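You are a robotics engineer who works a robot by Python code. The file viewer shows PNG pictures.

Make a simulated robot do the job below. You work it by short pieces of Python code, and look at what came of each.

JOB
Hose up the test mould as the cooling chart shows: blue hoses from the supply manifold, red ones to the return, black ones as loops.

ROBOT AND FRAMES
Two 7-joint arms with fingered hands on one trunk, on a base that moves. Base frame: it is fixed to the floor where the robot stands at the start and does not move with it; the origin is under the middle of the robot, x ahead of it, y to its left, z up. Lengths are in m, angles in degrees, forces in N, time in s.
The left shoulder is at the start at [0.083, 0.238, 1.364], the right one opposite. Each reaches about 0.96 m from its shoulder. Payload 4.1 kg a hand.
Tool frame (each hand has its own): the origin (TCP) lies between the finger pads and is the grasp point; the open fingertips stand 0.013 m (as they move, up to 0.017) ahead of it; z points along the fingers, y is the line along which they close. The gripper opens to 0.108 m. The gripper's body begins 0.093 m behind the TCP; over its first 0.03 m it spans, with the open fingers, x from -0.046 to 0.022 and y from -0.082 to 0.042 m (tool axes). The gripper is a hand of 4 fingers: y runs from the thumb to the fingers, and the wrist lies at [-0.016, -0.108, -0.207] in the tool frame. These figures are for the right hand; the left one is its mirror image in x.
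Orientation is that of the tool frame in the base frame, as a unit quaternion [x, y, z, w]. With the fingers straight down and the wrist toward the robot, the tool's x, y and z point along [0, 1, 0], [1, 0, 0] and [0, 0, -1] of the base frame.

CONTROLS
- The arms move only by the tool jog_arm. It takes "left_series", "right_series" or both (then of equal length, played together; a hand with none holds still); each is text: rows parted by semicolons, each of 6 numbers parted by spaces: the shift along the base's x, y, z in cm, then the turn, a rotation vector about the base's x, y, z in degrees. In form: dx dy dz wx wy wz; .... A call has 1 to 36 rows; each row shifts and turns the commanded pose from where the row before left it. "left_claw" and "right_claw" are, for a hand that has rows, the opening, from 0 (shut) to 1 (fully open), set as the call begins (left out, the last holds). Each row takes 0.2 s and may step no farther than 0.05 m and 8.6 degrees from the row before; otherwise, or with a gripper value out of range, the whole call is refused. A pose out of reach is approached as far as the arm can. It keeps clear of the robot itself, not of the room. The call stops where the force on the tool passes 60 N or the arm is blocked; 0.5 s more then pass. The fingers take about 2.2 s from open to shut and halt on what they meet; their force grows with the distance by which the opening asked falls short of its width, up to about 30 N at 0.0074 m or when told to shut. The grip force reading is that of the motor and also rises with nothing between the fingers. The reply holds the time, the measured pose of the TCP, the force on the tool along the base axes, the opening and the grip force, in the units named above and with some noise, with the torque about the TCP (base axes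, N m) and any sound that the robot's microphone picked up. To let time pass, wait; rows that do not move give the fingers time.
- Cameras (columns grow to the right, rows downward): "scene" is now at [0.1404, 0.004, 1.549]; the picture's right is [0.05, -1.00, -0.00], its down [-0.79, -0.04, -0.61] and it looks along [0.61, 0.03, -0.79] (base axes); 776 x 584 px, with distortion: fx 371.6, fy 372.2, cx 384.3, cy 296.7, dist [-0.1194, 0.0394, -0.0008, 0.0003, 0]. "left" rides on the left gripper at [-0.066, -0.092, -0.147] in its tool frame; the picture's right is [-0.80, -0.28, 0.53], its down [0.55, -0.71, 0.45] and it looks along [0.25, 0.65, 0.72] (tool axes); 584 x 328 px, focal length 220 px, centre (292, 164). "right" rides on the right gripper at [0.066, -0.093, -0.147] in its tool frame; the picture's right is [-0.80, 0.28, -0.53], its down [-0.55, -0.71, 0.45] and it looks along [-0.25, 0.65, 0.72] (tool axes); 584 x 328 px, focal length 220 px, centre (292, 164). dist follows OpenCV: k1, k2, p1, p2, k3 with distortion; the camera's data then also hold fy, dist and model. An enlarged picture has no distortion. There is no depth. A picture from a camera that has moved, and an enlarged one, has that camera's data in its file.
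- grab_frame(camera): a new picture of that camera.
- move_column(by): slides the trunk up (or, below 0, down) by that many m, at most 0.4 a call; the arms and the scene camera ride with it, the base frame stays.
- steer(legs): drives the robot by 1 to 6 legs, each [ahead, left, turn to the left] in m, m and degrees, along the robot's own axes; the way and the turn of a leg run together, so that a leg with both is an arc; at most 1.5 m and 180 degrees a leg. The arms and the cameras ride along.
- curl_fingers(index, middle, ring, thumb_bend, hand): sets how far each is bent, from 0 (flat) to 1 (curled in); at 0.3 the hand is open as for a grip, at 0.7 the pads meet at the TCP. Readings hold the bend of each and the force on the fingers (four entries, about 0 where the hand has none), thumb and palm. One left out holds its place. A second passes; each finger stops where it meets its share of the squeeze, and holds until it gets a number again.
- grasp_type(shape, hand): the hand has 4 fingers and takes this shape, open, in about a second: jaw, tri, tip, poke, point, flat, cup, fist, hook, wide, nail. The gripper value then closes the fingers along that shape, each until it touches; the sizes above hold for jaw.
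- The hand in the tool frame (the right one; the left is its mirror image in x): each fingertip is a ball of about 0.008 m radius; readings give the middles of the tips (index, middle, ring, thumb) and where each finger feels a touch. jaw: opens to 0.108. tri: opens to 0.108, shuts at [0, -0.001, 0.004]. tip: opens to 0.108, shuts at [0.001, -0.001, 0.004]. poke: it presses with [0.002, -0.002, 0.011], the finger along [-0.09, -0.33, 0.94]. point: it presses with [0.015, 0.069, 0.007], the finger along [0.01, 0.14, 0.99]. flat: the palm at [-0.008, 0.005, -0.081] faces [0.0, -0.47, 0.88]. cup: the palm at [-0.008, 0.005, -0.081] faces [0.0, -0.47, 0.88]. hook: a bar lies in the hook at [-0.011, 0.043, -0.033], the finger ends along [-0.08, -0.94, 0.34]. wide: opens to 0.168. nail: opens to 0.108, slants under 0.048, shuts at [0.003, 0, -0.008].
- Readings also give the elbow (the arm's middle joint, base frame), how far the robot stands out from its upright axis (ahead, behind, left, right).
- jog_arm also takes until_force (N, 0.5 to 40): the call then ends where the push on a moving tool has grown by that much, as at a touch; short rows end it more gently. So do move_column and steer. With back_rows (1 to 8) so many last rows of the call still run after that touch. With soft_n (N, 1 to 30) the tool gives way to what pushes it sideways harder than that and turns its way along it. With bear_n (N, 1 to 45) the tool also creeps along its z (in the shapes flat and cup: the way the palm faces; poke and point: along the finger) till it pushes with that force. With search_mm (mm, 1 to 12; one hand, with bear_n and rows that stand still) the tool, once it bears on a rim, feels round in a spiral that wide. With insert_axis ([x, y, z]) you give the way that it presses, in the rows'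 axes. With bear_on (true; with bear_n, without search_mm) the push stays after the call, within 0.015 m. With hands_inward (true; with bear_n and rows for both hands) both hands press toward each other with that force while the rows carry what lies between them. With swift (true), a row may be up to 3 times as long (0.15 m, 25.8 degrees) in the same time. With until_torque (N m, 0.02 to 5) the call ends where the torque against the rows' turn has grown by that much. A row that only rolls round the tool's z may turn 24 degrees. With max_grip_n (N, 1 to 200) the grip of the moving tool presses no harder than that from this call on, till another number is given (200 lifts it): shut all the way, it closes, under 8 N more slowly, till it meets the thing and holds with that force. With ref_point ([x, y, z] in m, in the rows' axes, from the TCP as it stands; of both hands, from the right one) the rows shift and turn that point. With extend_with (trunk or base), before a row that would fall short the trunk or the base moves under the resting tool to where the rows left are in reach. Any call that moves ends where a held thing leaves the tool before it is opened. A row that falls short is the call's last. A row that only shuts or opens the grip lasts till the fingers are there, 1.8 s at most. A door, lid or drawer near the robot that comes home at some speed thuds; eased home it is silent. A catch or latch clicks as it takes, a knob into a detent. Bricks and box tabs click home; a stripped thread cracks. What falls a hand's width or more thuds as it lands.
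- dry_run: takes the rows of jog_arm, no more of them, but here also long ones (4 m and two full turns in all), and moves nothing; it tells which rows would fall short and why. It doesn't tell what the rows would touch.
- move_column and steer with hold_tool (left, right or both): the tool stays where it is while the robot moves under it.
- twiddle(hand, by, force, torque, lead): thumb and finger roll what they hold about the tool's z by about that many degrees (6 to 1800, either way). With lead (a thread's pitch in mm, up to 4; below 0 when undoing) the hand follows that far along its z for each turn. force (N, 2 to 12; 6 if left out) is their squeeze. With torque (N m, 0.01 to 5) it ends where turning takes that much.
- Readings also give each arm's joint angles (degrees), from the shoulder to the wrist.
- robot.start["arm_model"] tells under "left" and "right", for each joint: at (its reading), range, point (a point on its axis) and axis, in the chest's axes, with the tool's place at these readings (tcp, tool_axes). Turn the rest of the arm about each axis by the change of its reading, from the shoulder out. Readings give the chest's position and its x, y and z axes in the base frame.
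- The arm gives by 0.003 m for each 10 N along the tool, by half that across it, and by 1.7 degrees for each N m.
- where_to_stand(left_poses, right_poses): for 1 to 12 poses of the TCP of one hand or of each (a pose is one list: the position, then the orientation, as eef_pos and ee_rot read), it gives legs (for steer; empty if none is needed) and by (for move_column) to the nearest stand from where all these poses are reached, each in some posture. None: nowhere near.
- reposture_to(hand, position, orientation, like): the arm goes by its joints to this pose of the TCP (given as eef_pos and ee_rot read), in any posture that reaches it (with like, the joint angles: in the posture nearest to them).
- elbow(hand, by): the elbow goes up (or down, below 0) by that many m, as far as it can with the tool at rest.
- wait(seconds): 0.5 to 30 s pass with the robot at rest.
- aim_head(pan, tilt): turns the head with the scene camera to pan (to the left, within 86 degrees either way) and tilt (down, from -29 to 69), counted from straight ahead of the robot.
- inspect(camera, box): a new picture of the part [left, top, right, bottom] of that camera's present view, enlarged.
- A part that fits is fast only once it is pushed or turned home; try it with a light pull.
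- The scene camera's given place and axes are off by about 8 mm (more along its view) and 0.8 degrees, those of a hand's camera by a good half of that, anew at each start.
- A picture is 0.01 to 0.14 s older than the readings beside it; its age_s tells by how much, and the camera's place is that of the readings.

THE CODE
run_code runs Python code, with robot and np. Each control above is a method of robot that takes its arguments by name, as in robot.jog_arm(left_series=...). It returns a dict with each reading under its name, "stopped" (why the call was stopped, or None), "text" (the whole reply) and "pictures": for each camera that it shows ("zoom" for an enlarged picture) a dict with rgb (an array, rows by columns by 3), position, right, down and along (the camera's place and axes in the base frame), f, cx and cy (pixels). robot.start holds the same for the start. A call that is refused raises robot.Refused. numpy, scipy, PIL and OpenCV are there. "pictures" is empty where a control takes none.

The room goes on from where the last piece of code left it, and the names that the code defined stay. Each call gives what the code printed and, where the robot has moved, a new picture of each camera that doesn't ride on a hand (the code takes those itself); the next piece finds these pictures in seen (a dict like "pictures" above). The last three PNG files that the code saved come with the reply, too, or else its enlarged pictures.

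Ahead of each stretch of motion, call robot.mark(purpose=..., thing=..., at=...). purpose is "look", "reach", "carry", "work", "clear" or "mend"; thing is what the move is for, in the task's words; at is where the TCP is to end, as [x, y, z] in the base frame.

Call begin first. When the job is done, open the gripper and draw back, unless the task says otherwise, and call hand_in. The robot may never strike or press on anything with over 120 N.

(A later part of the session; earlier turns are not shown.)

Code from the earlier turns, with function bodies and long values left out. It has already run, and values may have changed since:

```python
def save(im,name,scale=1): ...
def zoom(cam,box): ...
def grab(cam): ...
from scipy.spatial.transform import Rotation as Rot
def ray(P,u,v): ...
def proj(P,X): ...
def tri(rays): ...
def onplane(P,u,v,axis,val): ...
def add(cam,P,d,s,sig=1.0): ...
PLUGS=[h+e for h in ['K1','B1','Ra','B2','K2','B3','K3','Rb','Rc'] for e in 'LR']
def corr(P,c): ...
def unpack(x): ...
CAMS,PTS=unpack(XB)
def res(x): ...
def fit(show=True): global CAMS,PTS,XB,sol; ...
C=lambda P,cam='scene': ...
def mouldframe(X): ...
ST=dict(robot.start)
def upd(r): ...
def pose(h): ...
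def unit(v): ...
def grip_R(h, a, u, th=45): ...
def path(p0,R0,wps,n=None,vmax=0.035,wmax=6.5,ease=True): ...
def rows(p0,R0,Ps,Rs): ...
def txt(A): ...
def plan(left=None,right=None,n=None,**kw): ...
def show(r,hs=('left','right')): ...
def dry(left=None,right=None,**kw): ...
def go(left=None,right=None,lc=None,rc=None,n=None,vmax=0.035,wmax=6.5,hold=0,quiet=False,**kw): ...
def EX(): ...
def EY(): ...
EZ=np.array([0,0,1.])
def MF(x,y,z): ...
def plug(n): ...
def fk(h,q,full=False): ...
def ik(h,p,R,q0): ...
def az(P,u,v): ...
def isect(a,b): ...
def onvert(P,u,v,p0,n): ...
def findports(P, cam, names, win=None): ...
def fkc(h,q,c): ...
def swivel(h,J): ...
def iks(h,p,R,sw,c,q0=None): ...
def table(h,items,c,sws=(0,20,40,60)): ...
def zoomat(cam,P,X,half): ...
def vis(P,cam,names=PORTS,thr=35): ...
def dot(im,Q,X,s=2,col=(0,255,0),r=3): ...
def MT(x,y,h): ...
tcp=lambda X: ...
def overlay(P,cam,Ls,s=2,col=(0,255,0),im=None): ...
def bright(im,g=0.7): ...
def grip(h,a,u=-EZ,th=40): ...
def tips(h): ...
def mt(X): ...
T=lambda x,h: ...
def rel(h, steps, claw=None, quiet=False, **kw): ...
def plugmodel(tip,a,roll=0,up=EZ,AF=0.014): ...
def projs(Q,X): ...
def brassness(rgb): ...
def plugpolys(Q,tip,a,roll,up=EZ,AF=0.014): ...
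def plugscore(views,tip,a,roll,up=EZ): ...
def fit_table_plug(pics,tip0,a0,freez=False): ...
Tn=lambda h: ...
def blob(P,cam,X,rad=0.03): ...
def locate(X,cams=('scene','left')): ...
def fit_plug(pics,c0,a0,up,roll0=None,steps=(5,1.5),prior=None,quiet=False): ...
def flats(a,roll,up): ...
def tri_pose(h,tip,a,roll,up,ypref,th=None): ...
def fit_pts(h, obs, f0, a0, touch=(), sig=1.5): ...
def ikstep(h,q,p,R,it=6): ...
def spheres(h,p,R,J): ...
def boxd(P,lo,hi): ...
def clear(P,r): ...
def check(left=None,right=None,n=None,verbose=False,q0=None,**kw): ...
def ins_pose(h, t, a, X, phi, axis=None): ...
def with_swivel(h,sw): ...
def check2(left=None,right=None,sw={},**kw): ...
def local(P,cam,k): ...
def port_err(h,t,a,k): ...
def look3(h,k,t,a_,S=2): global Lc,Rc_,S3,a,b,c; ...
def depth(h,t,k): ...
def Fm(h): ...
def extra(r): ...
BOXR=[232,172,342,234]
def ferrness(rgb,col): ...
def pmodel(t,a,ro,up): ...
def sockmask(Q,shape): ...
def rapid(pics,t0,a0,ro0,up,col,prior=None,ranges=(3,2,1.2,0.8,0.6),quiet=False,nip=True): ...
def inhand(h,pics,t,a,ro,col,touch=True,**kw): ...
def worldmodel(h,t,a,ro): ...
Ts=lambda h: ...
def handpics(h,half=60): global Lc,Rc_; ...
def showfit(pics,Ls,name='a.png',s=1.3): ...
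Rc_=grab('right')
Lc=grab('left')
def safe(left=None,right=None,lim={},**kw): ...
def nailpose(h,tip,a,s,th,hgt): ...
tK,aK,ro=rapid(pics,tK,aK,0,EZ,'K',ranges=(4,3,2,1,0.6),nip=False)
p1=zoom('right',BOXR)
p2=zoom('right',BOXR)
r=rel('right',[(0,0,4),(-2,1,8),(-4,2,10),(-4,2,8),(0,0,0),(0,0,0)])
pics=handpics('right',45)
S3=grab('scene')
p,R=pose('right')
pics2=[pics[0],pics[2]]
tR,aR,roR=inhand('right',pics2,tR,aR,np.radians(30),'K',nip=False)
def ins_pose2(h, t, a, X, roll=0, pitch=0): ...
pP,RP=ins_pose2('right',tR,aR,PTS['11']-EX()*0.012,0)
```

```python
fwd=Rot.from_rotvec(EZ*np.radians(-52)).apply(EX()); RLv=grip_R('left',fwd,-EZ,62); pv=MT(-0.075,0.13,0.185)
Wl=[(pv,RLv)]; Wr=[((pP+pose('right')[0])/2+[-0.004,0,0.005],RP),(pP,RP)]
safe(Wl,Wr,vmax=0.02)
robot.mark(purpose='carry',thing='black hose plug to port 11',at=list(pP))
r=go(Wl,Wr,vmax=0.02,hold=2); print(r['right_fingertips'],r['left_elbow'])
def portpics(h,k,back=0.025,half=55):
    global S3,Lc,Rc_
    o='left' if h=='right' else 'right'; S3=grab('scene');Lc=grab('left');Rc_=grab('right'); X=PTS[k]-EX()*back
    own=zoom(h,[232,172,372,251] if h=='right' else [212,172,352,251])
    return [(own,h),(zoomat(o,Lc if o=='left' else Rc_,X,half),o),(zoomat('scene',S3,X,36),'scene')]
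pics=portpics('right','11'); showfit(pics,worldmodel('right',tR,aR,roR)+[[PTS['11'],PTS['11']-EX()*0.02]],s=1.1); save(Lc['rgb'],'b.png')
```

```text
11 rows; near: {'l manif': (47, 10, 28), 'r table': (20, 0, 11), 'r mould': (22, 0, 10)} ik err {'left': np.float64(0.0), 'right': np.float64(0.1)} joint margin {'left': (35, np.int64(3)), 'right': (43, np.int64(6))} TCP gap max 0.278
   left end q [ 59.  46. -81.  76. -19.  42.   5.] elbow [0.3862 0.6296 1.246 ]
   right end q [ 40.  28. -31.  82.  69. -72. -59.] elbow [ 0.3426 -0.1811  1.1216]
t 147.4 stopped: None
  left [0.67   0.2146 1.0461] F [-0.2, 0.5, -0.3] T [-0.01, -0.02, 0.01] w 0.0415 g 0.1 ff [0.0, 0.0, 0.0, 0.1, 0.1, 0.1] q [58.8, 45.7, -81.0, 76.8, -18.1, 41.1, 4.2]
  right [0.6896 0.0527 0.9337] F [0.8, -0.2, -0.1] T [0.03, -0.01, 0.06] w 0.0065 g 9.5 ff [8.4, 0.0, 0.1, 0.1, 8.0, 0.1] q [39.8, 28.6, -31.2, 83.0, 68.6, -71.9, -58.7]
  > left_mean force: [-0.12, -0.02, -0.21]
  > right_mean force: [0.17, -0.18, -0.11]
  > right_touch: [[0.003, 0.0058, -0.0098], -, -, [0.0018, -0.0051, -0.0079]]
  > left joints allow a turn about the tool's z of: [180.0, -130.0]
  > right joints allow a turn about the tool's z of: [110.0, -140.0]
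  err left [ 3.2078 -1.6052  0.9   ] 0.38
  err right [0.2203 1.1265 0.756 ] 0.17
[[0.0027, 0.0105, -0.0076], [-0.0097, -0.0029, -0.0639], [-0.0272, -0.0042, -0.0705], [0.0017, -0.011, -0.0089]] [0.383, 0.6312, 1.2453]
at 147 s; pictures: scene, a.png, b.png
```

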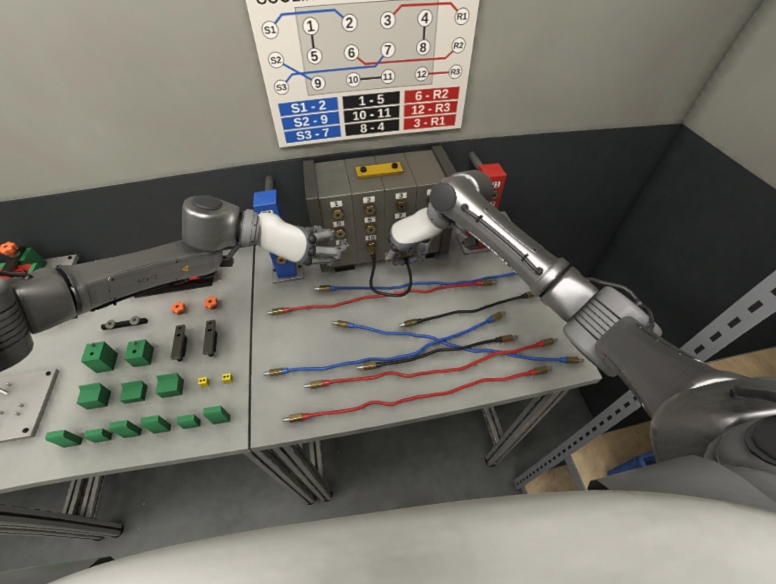

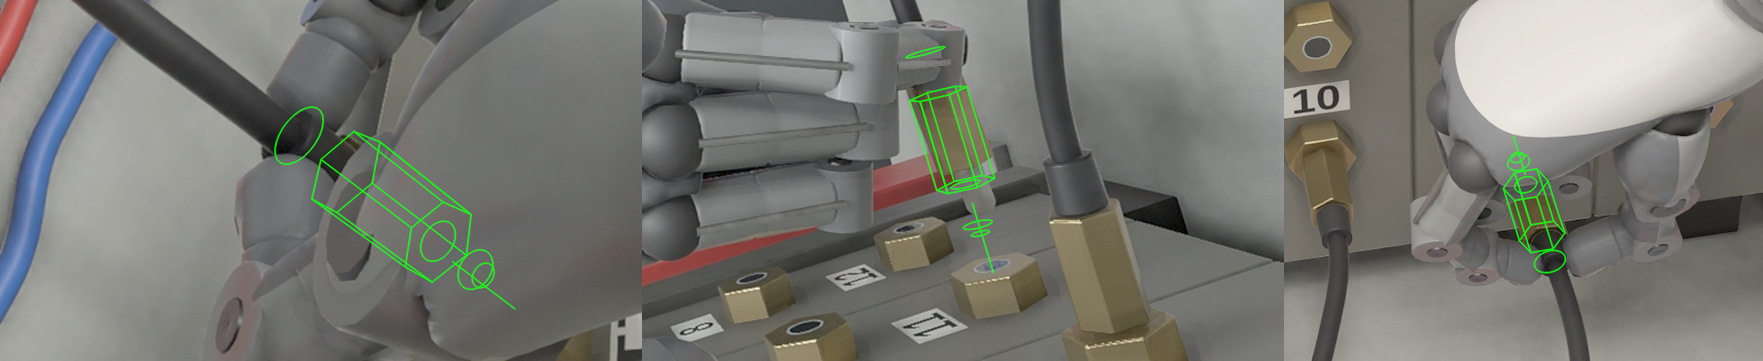

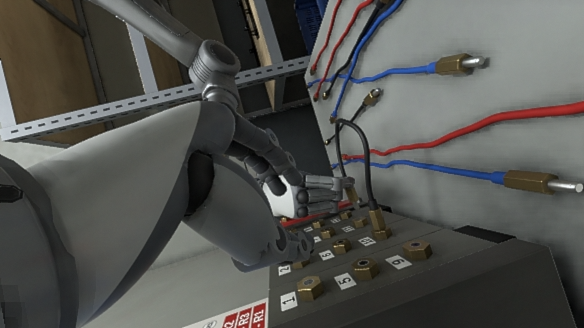

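```python
a=zoomat('left',Lc,PTS['11']-EX()*0.028,42); a_=local(a,'left','11'); c_=local(pics[2][0],'scene','6') if False else pics[2][0]
save(bright(np.hstack([overlay(a_,'left',worldmodel('right',tR,aR,roR)[-4:]+[[PTS['11'],PTS['11']-EX()*0.02]],1.8),overlay(c_,'scene',worldmodel('right',tR,aR,roR)[-4:],1.8*328/584)[:590]]),0.6),'a.png')
```

```text
left 11 shift [-1.5 -8.3] 31
at 147 s; pictures: a.png
```

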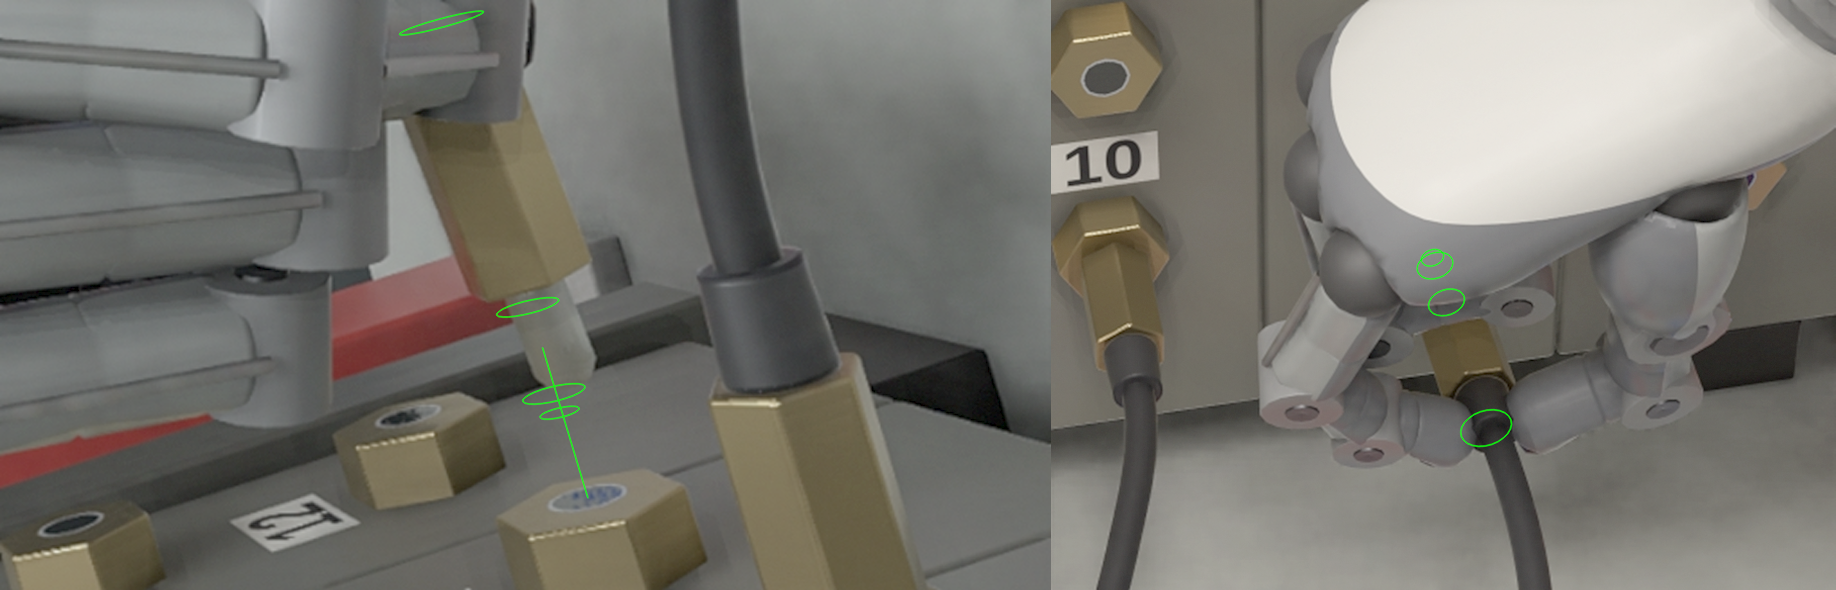

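```python
zl=zoom('left',[280,190,460,291]); o2,i2=vis(zl,'left',thr=25)
zs=zoomat('scene',S3,PTS['10'],70); o1,i1=vis(zs,'scene',thr=45)
p,R=pose('right')
for P,cam in ((a_,'left'),):
    print('index',proj(C(P,cam),p+R.apply(ST['right_fingertips'][0]))*1.8)
P3=[pics[0],(a_,'left'),pics[2]]
t1,a1=fit_pts('right',[(a_,'left',0.0005,567/1.8,376/1.8),(a_,'left',0.014,534/1.8,283/1.8),(c_,'scene',0.052,(1486-1051)/1.011,425/1.011),(c_,'scene',0.04,(1474-1051)/1.011,385/1.011),(pics[0][0],'right',0.052,299/1.1,137/1.1)],tR,aR)
tR,aR,roR=inhand('right',P3,t1,a1,roR,'K',ranges=(2,1.2,0.8,0.6))
port_err('right',tR,aR,'11')
showfit(P3,worldmodel('right',tR,aR,roR)+[[PTS['11'],PTS['11']-EX()*0.02]],s=1.1); save(i2,'b.png')
```

```text
left {'1': ([-3.3, -4.1], 53), '5': ([-2.7, -4.3], 73), '6': ([-1.8, -4.2], 56), '7': ([-1.3, -4.1], 32), '9': ([-1.9, -4.5], 52)}
scene {'1': ([0.7, 0.1], 69), '2': ([0.6, 0.2], 69), '3': ([0.7, 0.2], 80), '5': ([0.6, 0.3], 58), '6': ([0.7, 0.1], 60)}
index [467.8713  28.0172]
tip [-0.0467 -0.0059  0.0087] axis [-0.9441 -0.1191  0.3073] theta 18.0 res [ 0.2  0.6  0.2  0.9 -0.3  0.3  2.2  1.2  0.5 -0.6] sd [0.5 2.4 1.  1.  2.8]
edges {('right', 'b'): 2, ('right', 'f'): 13, ('right', 'n'): 0, ('left', 'b'): 47, ('left', 'f'): 13, ('left', 'n'): 21, ('scene', 'b'): 34, ('scene', 'f'): 14, ('scene', 'n'): 0} moved [-0.3  3.3  1.7  6.2  1.   0. ] sd [0.1 0.1 0.1 0.2 0.2 0.2]
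right tip [-0.0471  0.0024  0.0063] axis [-0.9577  0.0643  0.2804] theta 16.3 yaw 3.7 roll 31.6
tip rel port (mm) [-12.1   0.2  -2.4] axis yaw,pitch [ 0.3 -4.6]
at 147 s; pictures: a.png, b.png
```

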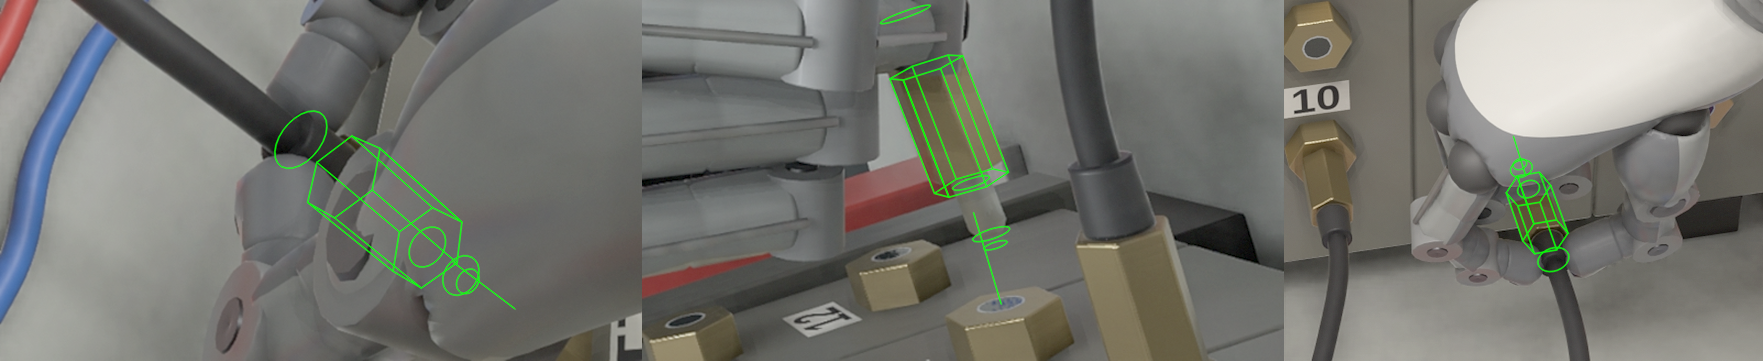

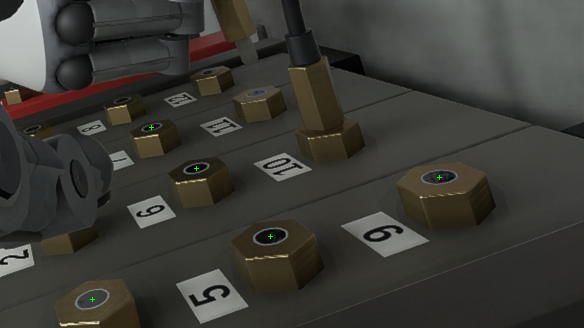

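```python
add('left',zl,{k:v[0] for k,v in o2.items() if v[2]>45},1,1.0); fit(False); print(CAMS['left'])
pP,RP=ins_pose2('right',tR,aR,PTS['11']-EX()*0.004,0)
r=go(right=[(pP,RP)],vmax=0.005,wmax=3,quiet=True); port_err('right',tR,aR,'11')
pics=portpics('right','11',half=42); showfit(pics,worldmodel('right',tR,aR,roR)[-4:]+[[PTS['11'],PTS['11']-EX()*0.02]],s=1.1)
```

```text
rms 0.5439765428110236 cost 52.86422165548923
[-0.0007 -0.0001  0.0004 -0.004  -0.003  -0.0016]
tip rel port (mm) [-3.1 -0.  -0.6] axis yaw,pitch [ 0.1 -0.3]
at 148 s; pictures: scene, a.png
```

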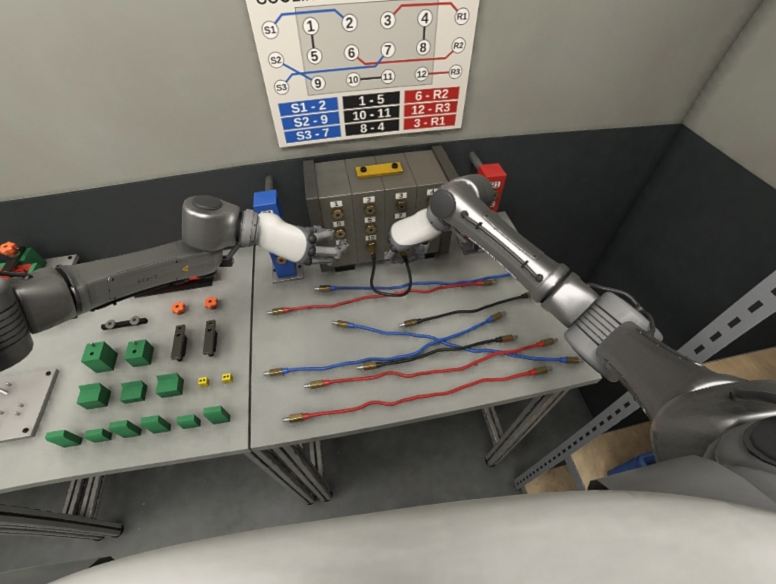

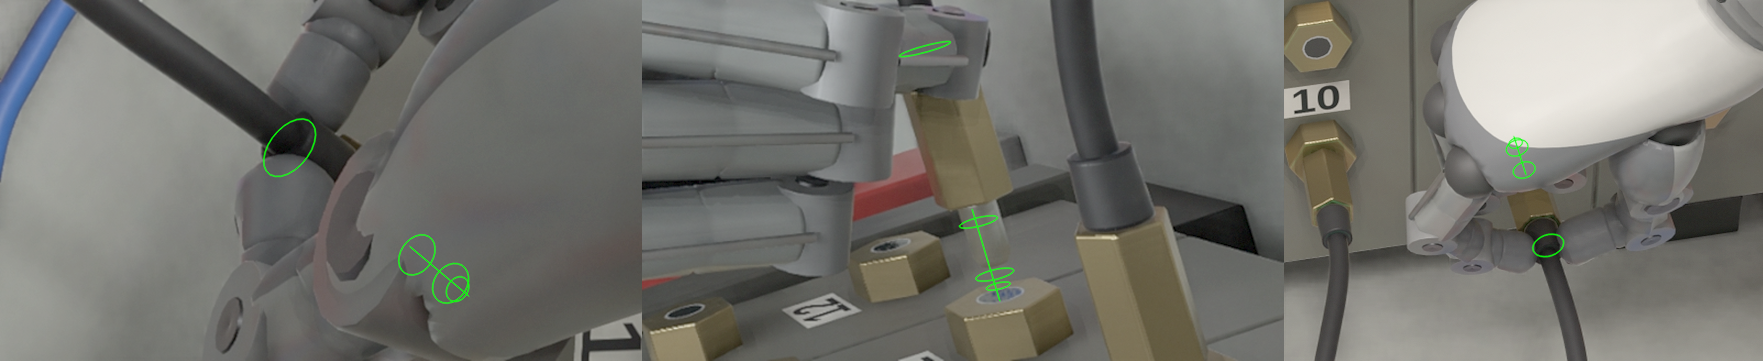

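```python
robot.mark(purpose='work',thing='push the black hose plug into port 11',at=list(pose('right')[0]+EX()*0.02))
r=rel('right',[(2.5,0,0.05)]*8,until_force=5,quiet=True,claw=0,max_grip_n=40); print(depth('right',tR,'11').round(1),Fm('right').round(1),r['right_finger forces'],extra(r))
d0=depth('right',tR,'11')[0]
if d0>6:
  for i in range(7):
    r=rel('right',[(3,0,0)],quiet=True); print(depth('right',tR,'11').round(1),Fm('right').round(1),r['right_finger forces'],r['right_wrist_torque'],extra(r))
    if depth('right',tR,'11')[0]>23 or Fm('right')[0]<-20 or r['stopped'] or extra(r): break
print(r['right_fingertips'],r.get('right_touch'))
pics=portpics('right','11',half=42); showfit(pics,worldmodel('right',tR,aR,roR)[-4:]+[[PTS['11'],PTS['11']-EX()*0.02]],s=1.1)
```

```text
[ 8.9  0.  -0.2] [ 2.9  0.2 -0.2] [19.4, 0.0, 0.0, 0.0, 19.3, 0.0] ["stopped in row 8 (right hand): the force on the tool changed by as much as was asked; the commanded pose now lies on the row's line, as far along as the tool got"]
[10.8  0.2  1.7] [-3.7 -1.   0.5] [17.3, 0.1, 0.1, 0.0, 17.6, 0.0] [-0.03, 0.0, 0.02] []
[10.8 -0.1  0.6] [-6.8  0.3 -1.6] [26.4, 0.0, 0.0, 0.0, 26.5, 0.0] [-0.01, -0.06, 0.0] []
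[12.6 -0.7 -0.3] [-8.6 -0.6 -0.4] [27.1, 0.0, 0.0, 0.0, 27.2, 0.0] [-0.02, -0.05, 0.01] []
[13.8  0.9 -0.3] [-14.8  -0.7  -0.6] [27.8, 0.0, 0.0, 0.0, 28.7, 0.1] [0.01, -0.08, 0.0] []
[18.3  0.  -1.7] [-13.9  -1.3  -0.4] [27.9, 0.0, 0.0, 0.0, 28.5, 0.1] [0.01, -0.09, 0.02] ['heard: snap']
[[0.0034, 0.009, -0.0079], [-0.0095, -0.0013, -0.0641], [-0.0272, -0.0042, -0.0705], [0.0017, -0.0107, -0.0104]] [[0.0019, 0.0047, -0.0085], None, None, [0.0021, -0.006, -0.009]]
at 154 s; pictures: scene, a.png
```

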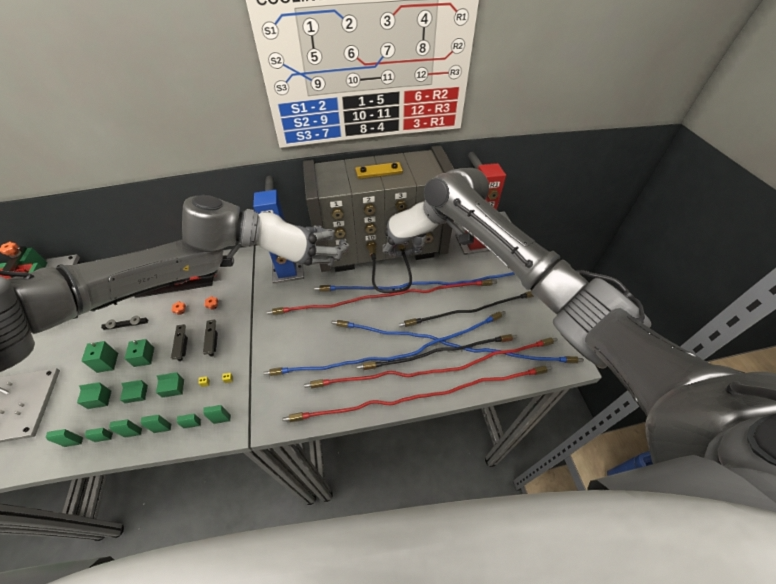

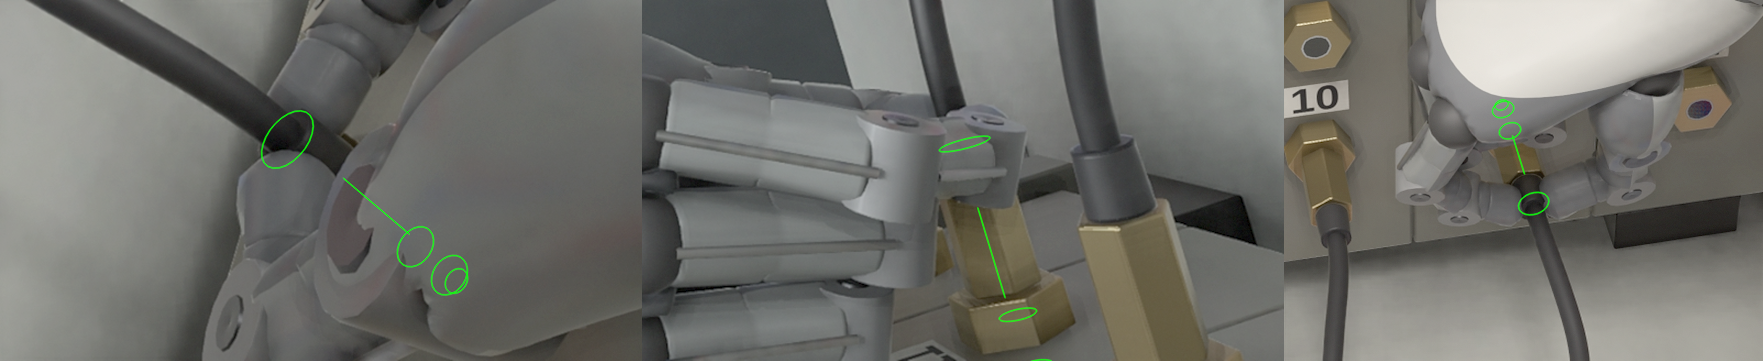

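```python
r=rel('right',[(-4,0,0),(-3.5,0,0),(0,0,0),(0,0,0)],quiet=True); print(depth('right',tR,'11').round(1),Fm('right').round(1),r['right_mean force'])
r=rel('right',[(-3,0,0),(0,0,0),(0,0,0)],quiet=True); print('pull',depth('right',tR,'11').round(1),Fm('right').round(1),r['right_mean force'],extra(r),r['right_fingertips'])
pics=portpics('right','11',half=42); H11=pics; showfit(pics,worldmodel('right',tR,aR,roR)[-4:]+plugmodel(PTS['11']+EX()*0.014,EX())[-1:],s=1.1)
p,R=pose('right'); print('true tip in the tool frame',R.inv().apply(PTS['11']+EX()*0.014-p),R.inv().apply(EX()),tR,aR)
```

```text
[16.4 -1.3  0.3] [ 4.6 -1.9 -1.2] [2.45, -1.07, -0.59]
pull [16.  -1.5 -0. ] [10.8 -0.3 -0.6] [9.5, -0.73, -0.23] [] [[0.0029, 0.009, -0.0082], [-0.0095, -0.0013, -0.0641], [-0.0272, -0.0042, -0.0705], [0.0016, -0.0114, -0.0096]]
true tip in the tool frame [-0.0451  0.0037  0.0057] [-0.9588  0.0641  0.2766] [-0.0471  0.0024  0.0063] [-0.9577  0.0643  0.2804]
at 156 s; pictures: scene, a.png
```

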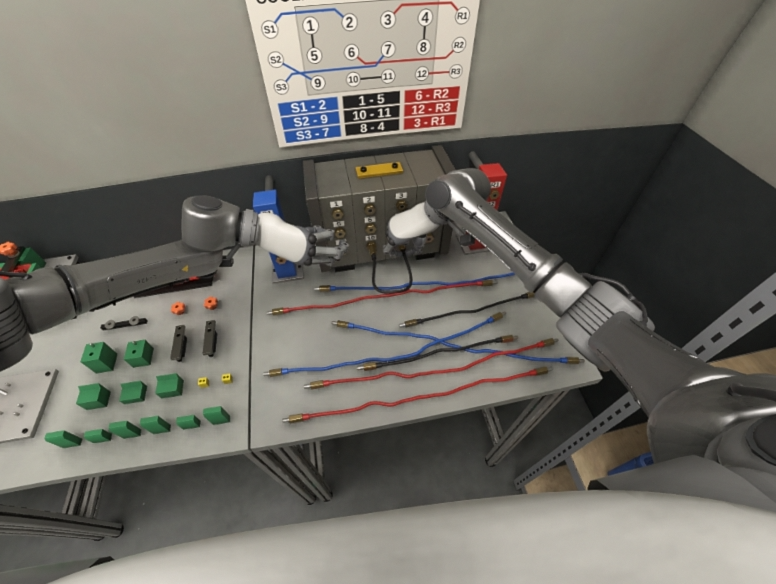

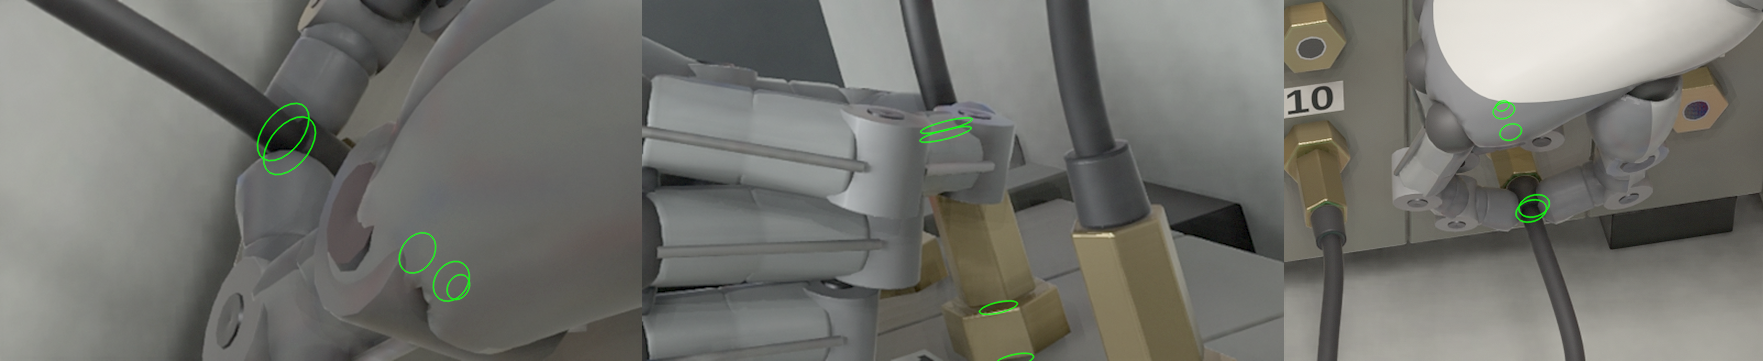

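```python
p,R=pose('right')
robot.mark(purpose='clear',thing='black hose plug in port 11',at=list(MT(-0.11,-0.2,0.12)))
r=rel('right',[(2,0.5,0),(2,0.5,0)],quiet=True)
r=rel('right',[(0,0,0)],claw=0.2,quiet=True); print(r['right_fingertips'],Fm('right'))
Rmid=grip('right',unit(EX()*0.5-EY()),th=12)
W=[(p-EX()*0.008+EZ*0.03,R,0.015),(p-EX()*0.03-EY()*0.04+EZ*0.06,R),(MT(-0.11,-0.25,0.12),Rmid)]
safe(None,W,lim={'mould':-6}); r=go(right=W,rc=0.25); print(r['right_elbow'])
S3=grab('scene'); c=zoom('scene',[255,215,600,440]); save(bright(c['rgb'],0.85),'a.png',1.5)
for n in PLUGS[2:]: print(n,mt(PTS[n+'.f']).round(3),end='; ')
print()
c0=np.array(ST['chest position'])
for cc in (c0,c0+[0.04,0,-0.06]):
    print(cc)
    for h,pl,po in (('left',['RaL','RbL','K2L','K3L','RcL'],['S3','S1','12','6','3']),('right',['B1R','K3R','RcR'],['9','2','R3','R1'])):
        table(h,[(n,*nailpose(h,*plug(n),0.046,12,0.008)) for n in pl]+[(n,PTS[n]-EX()*0.03,grip(h,EX(),th=12)) for n in po],cc,sws=(15,40,65))
```

```text
[[0.0026, 0.0185, -0.0089], [-0.0092, -0.0037, -0.0503], [-0.0267, -0.0079, -0.0602], [0.0, -0.02, -0.0095]] [-0.3813  0.4179 -0.5   ]
16 rows; near: {'l mould': (49, 0, 12), 'l manif': (48, 0, 28), 'r mould': (2, 0, 8), 'r shelf': (30, 9, 22)} ik err {'left': np.float64(0.0), 'right': np.float64(0.1)} joint margin {'left': (66, np.int64(3)), 'right': (38, np.int64(4))} TCP gap max 0.386
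   right end q [ 18.  37. -13. 106.  34. -71.  -5.] elbow [ 0.2147 -0.2613  1.0769]
t 161.9 stopped: None
  right [ 0.6484 -0.1665  0.9804] F [1.4, -0.6, -0.3] T [-0.01, 0.03, -0.01] w 0.0269 g 0.0 ff [0.0, 0.0, 0.0, 0.0, 0.1, 0.0] q [18.0, 36.2, -12.6, 106.0, 32.8, -71.0, -5.2]
  > right joints allow a turn about the tool's z of: [220.0, -200.0]
  err right [-0.0685 -1.5605  0.2   ] 0.28
[0.2112, -0.2575, 1.0752]
B1L [-0.046  0.135  0.008]; B1R [-0.085 -0.319  0.008]; RaL [-0.091  0.25   0.008]; RaR [-0.093 -0.206  0.008]; B2L [-0.164  0.107  0.008]; B2R [-0.338 -0.313  0.008]; K2L [-0.18  -0.045  0.008]; K2R [-0.161 -0.3    0.008]; B3L [-0.248  0.257  0.008]; B3R [-0.212 -0.192  0.008]; K3L [-0.271  0.064  0.008]; K3R [-0.263 -0.193  0.008]; RbL [-0.29   0.175  0.008]; RbR [-0.294 -0.279  0.008]; RcL [-0.353  0.221  0.008]; RcR [-0.353 -0.234  0.008]; 
[-0.003   0.1915  1.3597]
l RaL    |    j2   30 E(0.23 0.45 1.01) |    j6   38 E(0.27 0.53 1.05) |    j6   39 E(0.32 0.57 1.11)
l RbL    |    j6   24 E(0.12 0.48 0.98) |    j6   16 E(0.21 0.54 1.02) |    j6   14 E(0.31 0.56 1.09)
l K2L    |    j2    8 E(0.27 0.28 1.07) |    j2   14 E(0.32 0.31 1.09) |    j2   19 E(0.37 0.32 1.13)
l K3L    |    j6   21 E(0.19 0.40 1.00) |    j6   15 E(0.27 0.44 1.04) |    j6   14 E(0.35 0.46 1.10)
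l RcL    |    j6   24 E(0.06 0.52 0.99) |    j6   14 E(0.16 0.58 1.02) |    j6    9 E(0.27 0.60 1.08)
l S3     |    j6   28 E(0.33 0.47 1.08) |    j6   39 E(0.34 0.54 1.11) |    j6   54 E(0.36 0.59 1.16)
l S1     |    j6   16 E(0.36 0.47 1.11) |    j6   30 E(0.36 0.55 1.14) |    j6   46 E(0.37 0.61 1.20)
l 12     |    j2    8 E(0.39 0.25 1.23) |    j2   10 E(0.39 0.26 1.22) |    j2   13 E(0.40 0.27 1.22)
l 6      |    j2   21 E(0.37 0.36 1.12) |    j2   32 E(0.39 0.42 1.15) |    j2   41 E(0.42 0.46 1.19)
l 3      |    j2   16 E(0.39 0.32 1.17) |    j2   26 E(0.41 0.37 1.18) |    j2   35 E(0.44 0.41 1.23)
r B1R    |    j2   40 E(0.23 -0.15 1.03) |    j2   55 E(0.22 -0.23 1.06) |    j4   62 E(0.24 -0.29 1.12)
r K3R    |    j4   30 E(0.05 -0.12 0.98) |    j4   29 E(0.07 -0.23 1.02) |    j4   28 E(0.13 -0.32 1.09)
r RcR    |    j4   19 E(-0.04 -0.09 0.99) |    j4   20 E(-0.04 -0.22 1.03) |    j4   20 E(0.00 -0.32 1.10)
r 9      |    j2   25 E(0.36 -0.01 1.11) |    j2   35 E(0.38 -0.07 1.12) |    j2   45 E(0.40 -0.11 1.17)
r 2      |    j6   19 E(0.38 -0.05 1.12) |    j6   32 E(0.39 -0.12 1.15) |    j6   47 E(0.40 -0.18 1.21)
r R3     |    j6   20 E(0.38 -0.16 1.16) |    j6   26 E(0.37 -0.19 1.17) |    j6   34 E(0.37 -0.23 1.19)
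r R1     |    j6    9 E(0.39 -0.17 1.17) |    j6   18 E(0.37 -0.22 1.19) |    j6   30 E(0.36 -0.27 1.23)
[0.037  0.1915 1.2997]
l RaL    |    j6   29 E(0.25 0.46 0.95) |    j6   26 E(0.30 0.55 0.99) |    j6   28 E(0.36 0.60 1.06)
l RbL    |    j6   12 E(0.16 0.48 0.92) |    j6    4 E(0.26 0.54 0.97) |    j6    2 E(0.36 0.56 1.04)
l K2L    |    j2    9 E(0.30 0.29 1.00) |    j6   11 E(0.36 0.33 1.03) |    j6   12 E(0.42 0.34 1.08)
l K3L    |    j6    9 E(0.23 0.40 0.94) |    j6    2 E(0.32 0.44 0.98) |    j6    2 E(0.41 0.45 1.05)
l RcL    |    j6   11 E(0.10 0.53 0.93) |    j6    1 E(0.22 0.59 0.97) |    j6   -4 E(0.33 0.60 1.04)
l S3     |    j6   18 E(0.36 0.48 1.01) |    j6   33 E(0.36 0.56 1.04) |    j4   48 E(0.38 0.63 1.11)
l S1     |    j6    8 E(0.40 0.48 1.05) |    j6   24 E(0.40 0.57 1.08) |    j4   42 E(0.40 0.64 1.16)
l 12     |    j2   11 E(0.40 0.29 1.09) |    j2   20 E(0.43 0.33 1.11) |    j2   27 E(0.46 0.36 1.15)
l 6      |    j2   22 E(0.40 0.37 1.05) |    j2   35 E(0.43 0.44 1.08) |    j2   47 E(0.46 0.50 1.14)
l 3      |    j2   16 E(0.42 0.32 1.09) |    j2   29 E(0.45 0.39 1.12) |    j2   40 E(0.48 0.44 1.18)
r B1R    |    j2   41 E(0.24 -0.16 0.96) |    j6   47 E(0.23 -0.25 1.00) |    j4   46 E(0.24 -0.32 1.07)
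r K3R    |    j4   16 E(0.07 -0.12 0.92) |    j4   15 E(0.09 -0.24 0.97) |    j4   14 E(0.14 -0.34 1.05)
r RcR    |    j4    6 E(-0.02 -0.08 0.94) |    j4    7 E(-0.03 -0.22 0.98) |    j4    7 E(0.00 -0.33 1.06)
r 9      |    j6   26 E(0.38 -0.02 1.03) |    j6   38 E(0.40 -0.10 1.06) |    j2   51 E(0.43 -0.16 1.12)
r 2      |    j6   11 E(0.41 -0.06 1.06) |    j6   25 E(0.42 -0.14 1.09) |    j6   43 E(0.44 -0.21 1.16)
r R3     |    j6    9 E(0.39 -0.17 1.06) |    j6   20 E(0.37 -0.23 1.08) |    j6   34 E(0.36 -0.29 1.13)
r R1     |    j6   -0 E(0.41 -0.19 1.10) |    j6   13 E(0.39 -0.25 1.12) |    j6   28 E(0.37 -0.31 1.18)
at 162 s; pictures: scene, a.png
```

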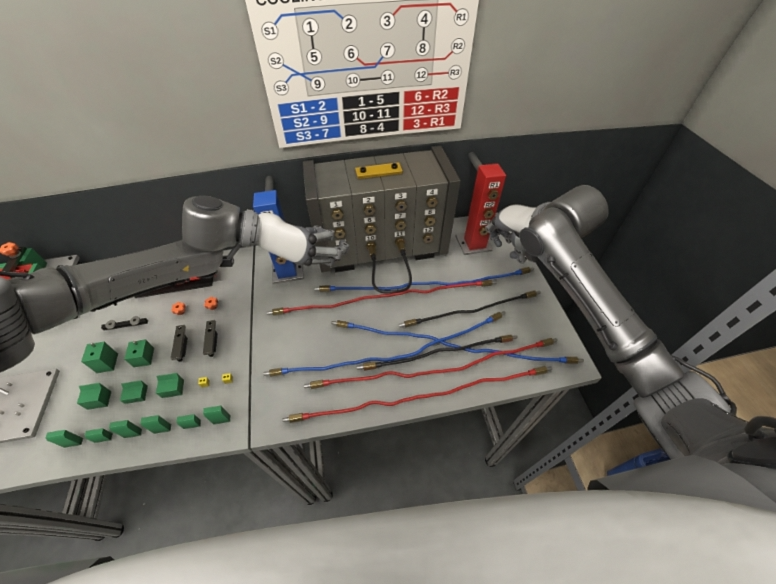

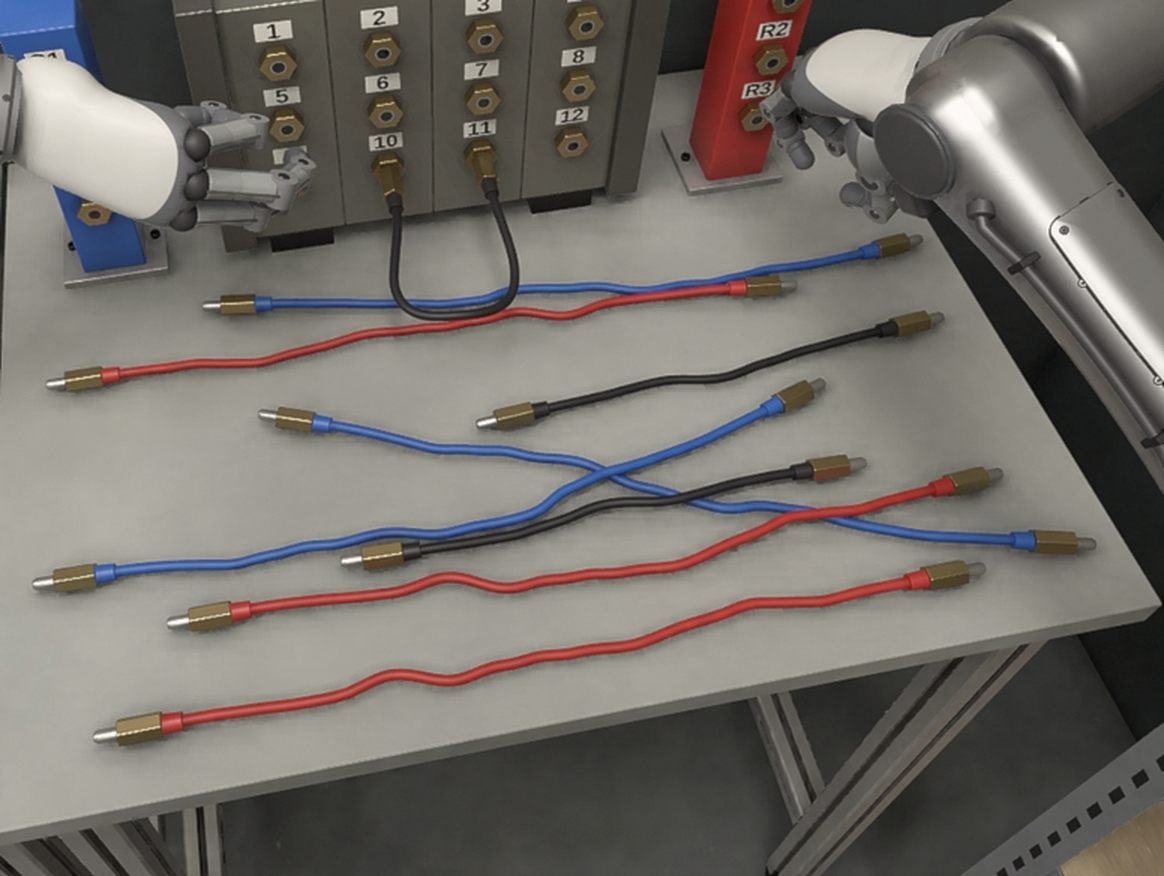

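```python
import inspect as _i
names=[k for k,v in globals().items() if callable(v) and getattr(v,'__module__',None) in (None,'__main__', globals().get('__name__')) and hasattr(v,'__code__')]
print(names)
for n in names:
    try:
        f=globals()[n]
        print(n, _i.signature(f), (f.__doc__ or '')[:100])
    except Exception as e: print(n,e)
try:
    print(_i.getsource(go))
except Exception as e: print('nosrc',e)
P=grab('scene'); 
```

```text
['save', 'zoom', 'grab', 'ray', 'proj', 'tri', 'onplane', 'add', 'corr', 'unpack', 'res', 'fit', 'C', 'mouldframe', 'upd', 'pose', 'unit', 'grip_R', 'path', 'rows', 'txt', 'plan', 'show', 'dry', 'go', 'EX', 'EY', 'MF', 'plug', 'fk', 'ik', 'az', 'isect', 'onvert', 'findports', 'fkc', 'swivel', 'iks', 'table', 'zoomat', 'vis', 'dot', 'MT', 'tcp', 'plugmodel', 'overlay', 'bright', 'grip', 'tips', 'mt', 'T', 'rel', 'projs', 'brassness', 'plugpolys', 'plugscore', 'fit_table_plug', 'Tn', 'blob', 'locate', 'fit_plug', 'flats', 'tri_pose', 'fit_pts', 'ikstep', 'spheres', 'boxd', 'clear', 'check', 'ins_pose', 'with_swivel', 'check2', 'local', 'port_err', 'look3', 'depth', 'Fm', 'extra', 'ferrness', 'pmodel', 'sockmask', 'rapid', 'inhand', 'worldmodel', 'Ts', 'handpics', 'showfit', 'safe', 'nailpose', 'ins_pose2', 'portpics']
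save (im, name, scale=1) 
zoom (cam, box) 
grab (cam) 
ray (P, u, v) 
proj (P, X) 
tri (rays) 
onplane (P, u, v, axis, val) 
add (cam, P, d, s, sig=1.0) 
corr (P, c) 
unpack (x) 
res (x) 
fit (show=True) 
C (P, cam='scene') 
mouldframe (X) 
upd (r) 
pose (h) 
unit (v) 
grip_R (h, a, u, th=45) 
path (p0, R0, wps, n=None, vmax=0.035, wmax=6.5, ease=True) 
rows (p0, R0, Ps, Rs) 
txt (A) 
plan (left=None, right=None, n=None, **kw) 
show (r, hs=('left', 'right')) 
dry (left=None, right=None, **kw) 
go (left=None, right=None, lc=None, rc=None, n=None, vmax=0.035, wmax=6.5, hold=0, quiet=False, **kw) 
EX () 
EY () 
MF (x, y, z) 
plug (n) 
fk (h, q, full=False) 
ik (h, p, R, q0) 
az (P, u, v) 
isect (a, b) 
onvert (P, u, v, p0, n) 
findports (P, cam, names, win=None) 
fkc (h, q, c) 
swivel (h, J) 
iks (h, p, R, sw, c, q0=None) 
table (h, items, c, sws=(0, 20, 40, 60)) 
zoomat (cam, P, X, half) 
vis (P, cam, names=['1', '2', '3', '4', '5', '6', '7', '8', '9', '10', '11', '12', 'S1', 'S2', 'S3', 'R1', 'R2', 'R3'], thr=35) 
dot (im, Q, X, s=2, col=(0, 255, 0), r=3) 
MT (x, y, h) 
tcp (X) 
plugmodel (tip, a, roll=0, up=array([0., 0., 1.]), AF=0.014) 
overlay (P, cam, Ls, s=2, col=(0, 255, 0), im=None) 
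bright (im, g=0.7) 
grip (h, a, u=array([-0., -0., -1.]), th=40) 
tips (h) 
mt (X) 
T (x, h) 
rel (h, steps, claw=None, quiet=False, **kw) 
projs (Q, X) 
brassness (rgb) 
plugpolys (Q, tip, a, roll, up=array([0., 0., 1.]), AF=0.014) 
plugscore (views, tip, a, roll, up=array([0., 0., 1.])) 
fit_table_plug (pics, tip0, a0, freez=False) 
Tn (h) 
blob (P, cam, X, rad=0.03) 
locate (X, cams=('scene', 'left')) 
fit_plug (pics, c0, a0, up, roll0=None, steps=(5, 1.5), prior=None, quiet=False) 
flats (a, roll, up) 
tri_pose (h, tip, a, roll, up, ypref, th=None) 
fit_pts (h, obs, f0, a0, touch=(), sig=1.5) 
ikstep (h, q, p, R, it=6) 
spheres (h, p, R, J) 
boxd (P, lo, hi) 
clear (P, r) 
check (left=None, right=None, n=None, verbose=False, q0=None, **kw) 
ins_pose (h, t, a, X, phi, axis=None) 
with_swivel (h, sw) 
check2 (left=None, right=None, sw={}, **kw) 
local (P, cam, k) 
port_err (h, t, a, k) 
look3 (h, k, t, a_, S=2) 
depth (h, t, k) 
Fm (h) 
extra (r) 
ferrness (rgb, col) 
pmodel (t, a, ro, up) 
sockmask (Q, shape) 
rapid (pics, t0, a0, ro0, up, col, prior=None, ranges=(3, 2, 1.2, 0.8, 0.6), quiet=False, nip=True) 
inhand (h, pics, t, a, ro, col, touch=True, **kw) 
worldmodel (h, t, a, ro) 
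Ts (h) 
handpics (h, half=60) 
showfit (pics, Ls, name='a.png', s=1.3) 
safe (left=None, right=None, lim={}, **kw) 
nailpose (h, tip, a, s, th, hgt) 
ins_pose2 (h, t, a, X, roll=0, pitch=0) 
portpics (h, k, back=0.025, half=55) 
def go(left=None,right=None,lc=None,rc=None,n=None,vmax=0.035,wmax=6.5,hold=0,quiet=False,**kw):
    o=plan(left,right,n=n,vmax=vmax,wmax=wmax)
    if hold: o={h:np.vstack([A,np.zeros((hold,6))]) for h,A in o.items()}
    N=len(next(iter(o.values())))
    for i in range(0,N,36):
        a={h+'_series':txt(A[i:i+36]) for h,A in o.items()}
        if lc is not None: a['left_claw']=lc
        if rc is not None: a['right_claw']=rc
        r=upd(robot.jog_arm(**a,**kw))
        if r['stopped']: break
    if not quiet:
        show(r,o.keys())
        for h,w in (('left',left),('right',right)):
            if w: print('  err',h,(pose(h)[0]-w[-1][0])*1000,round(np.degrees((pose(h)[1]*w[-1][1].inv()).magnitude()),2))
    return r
at 162 s; pictures: none, as the robot has not moved
```

```python
save(P['rgb'] if 'rgb' in P else P,'a.png',2)
```

```text
at 162 s; pictures: a.png
```

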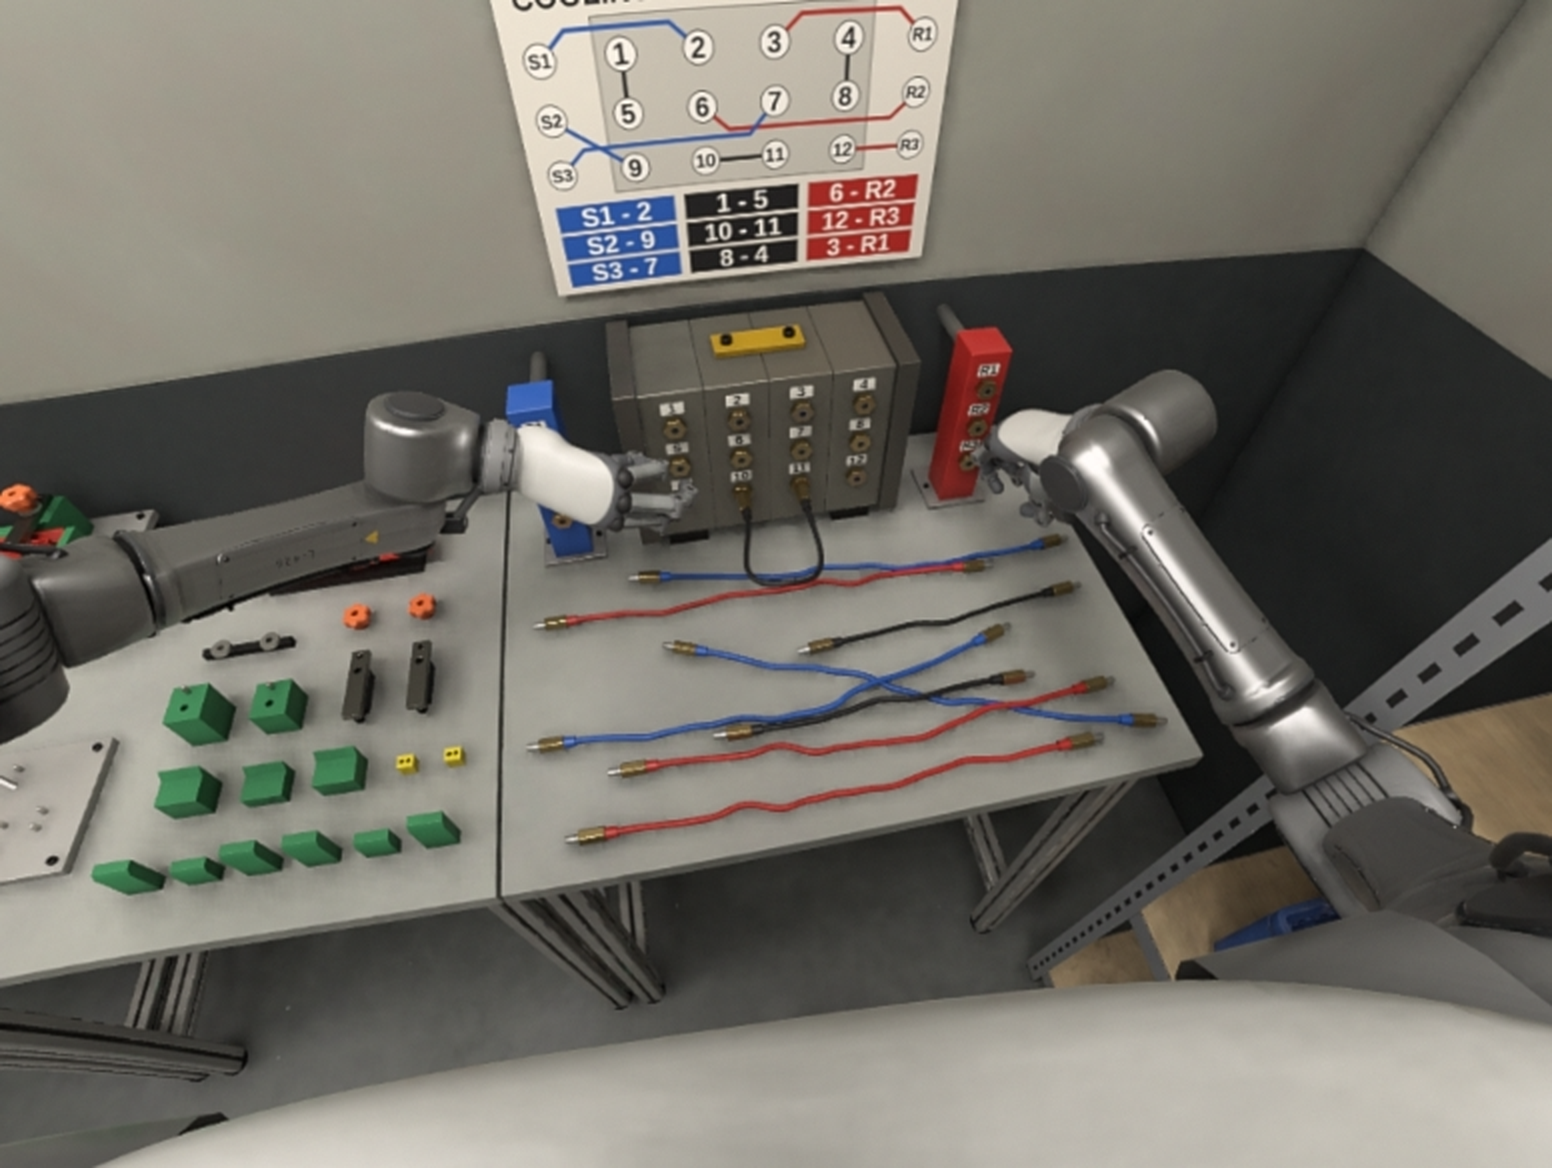

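```python
S3=grab('scene');Lc=grab('left');Rc_=grab('right')
X=MT(-0.1,-0.25,0.007)
z1=zoomat('scene',S3,X,55); z2=zoomat('right',Rc_,X,110)
save(bright(z1['rgb']),'a.png',1.5); save(bright(z2['rgb']),'b.png',2)
save(np.vstack([bright(Lc['rgb']),bright(Rc_['rgb'])]),'c.png',2)
print(z1['rgb'].shape,z2['rgb'].shape)
```

```text
(584, 776, 3) (328, 584, 3)
at 162 s; pictures: a.png, b.png, c.png
```

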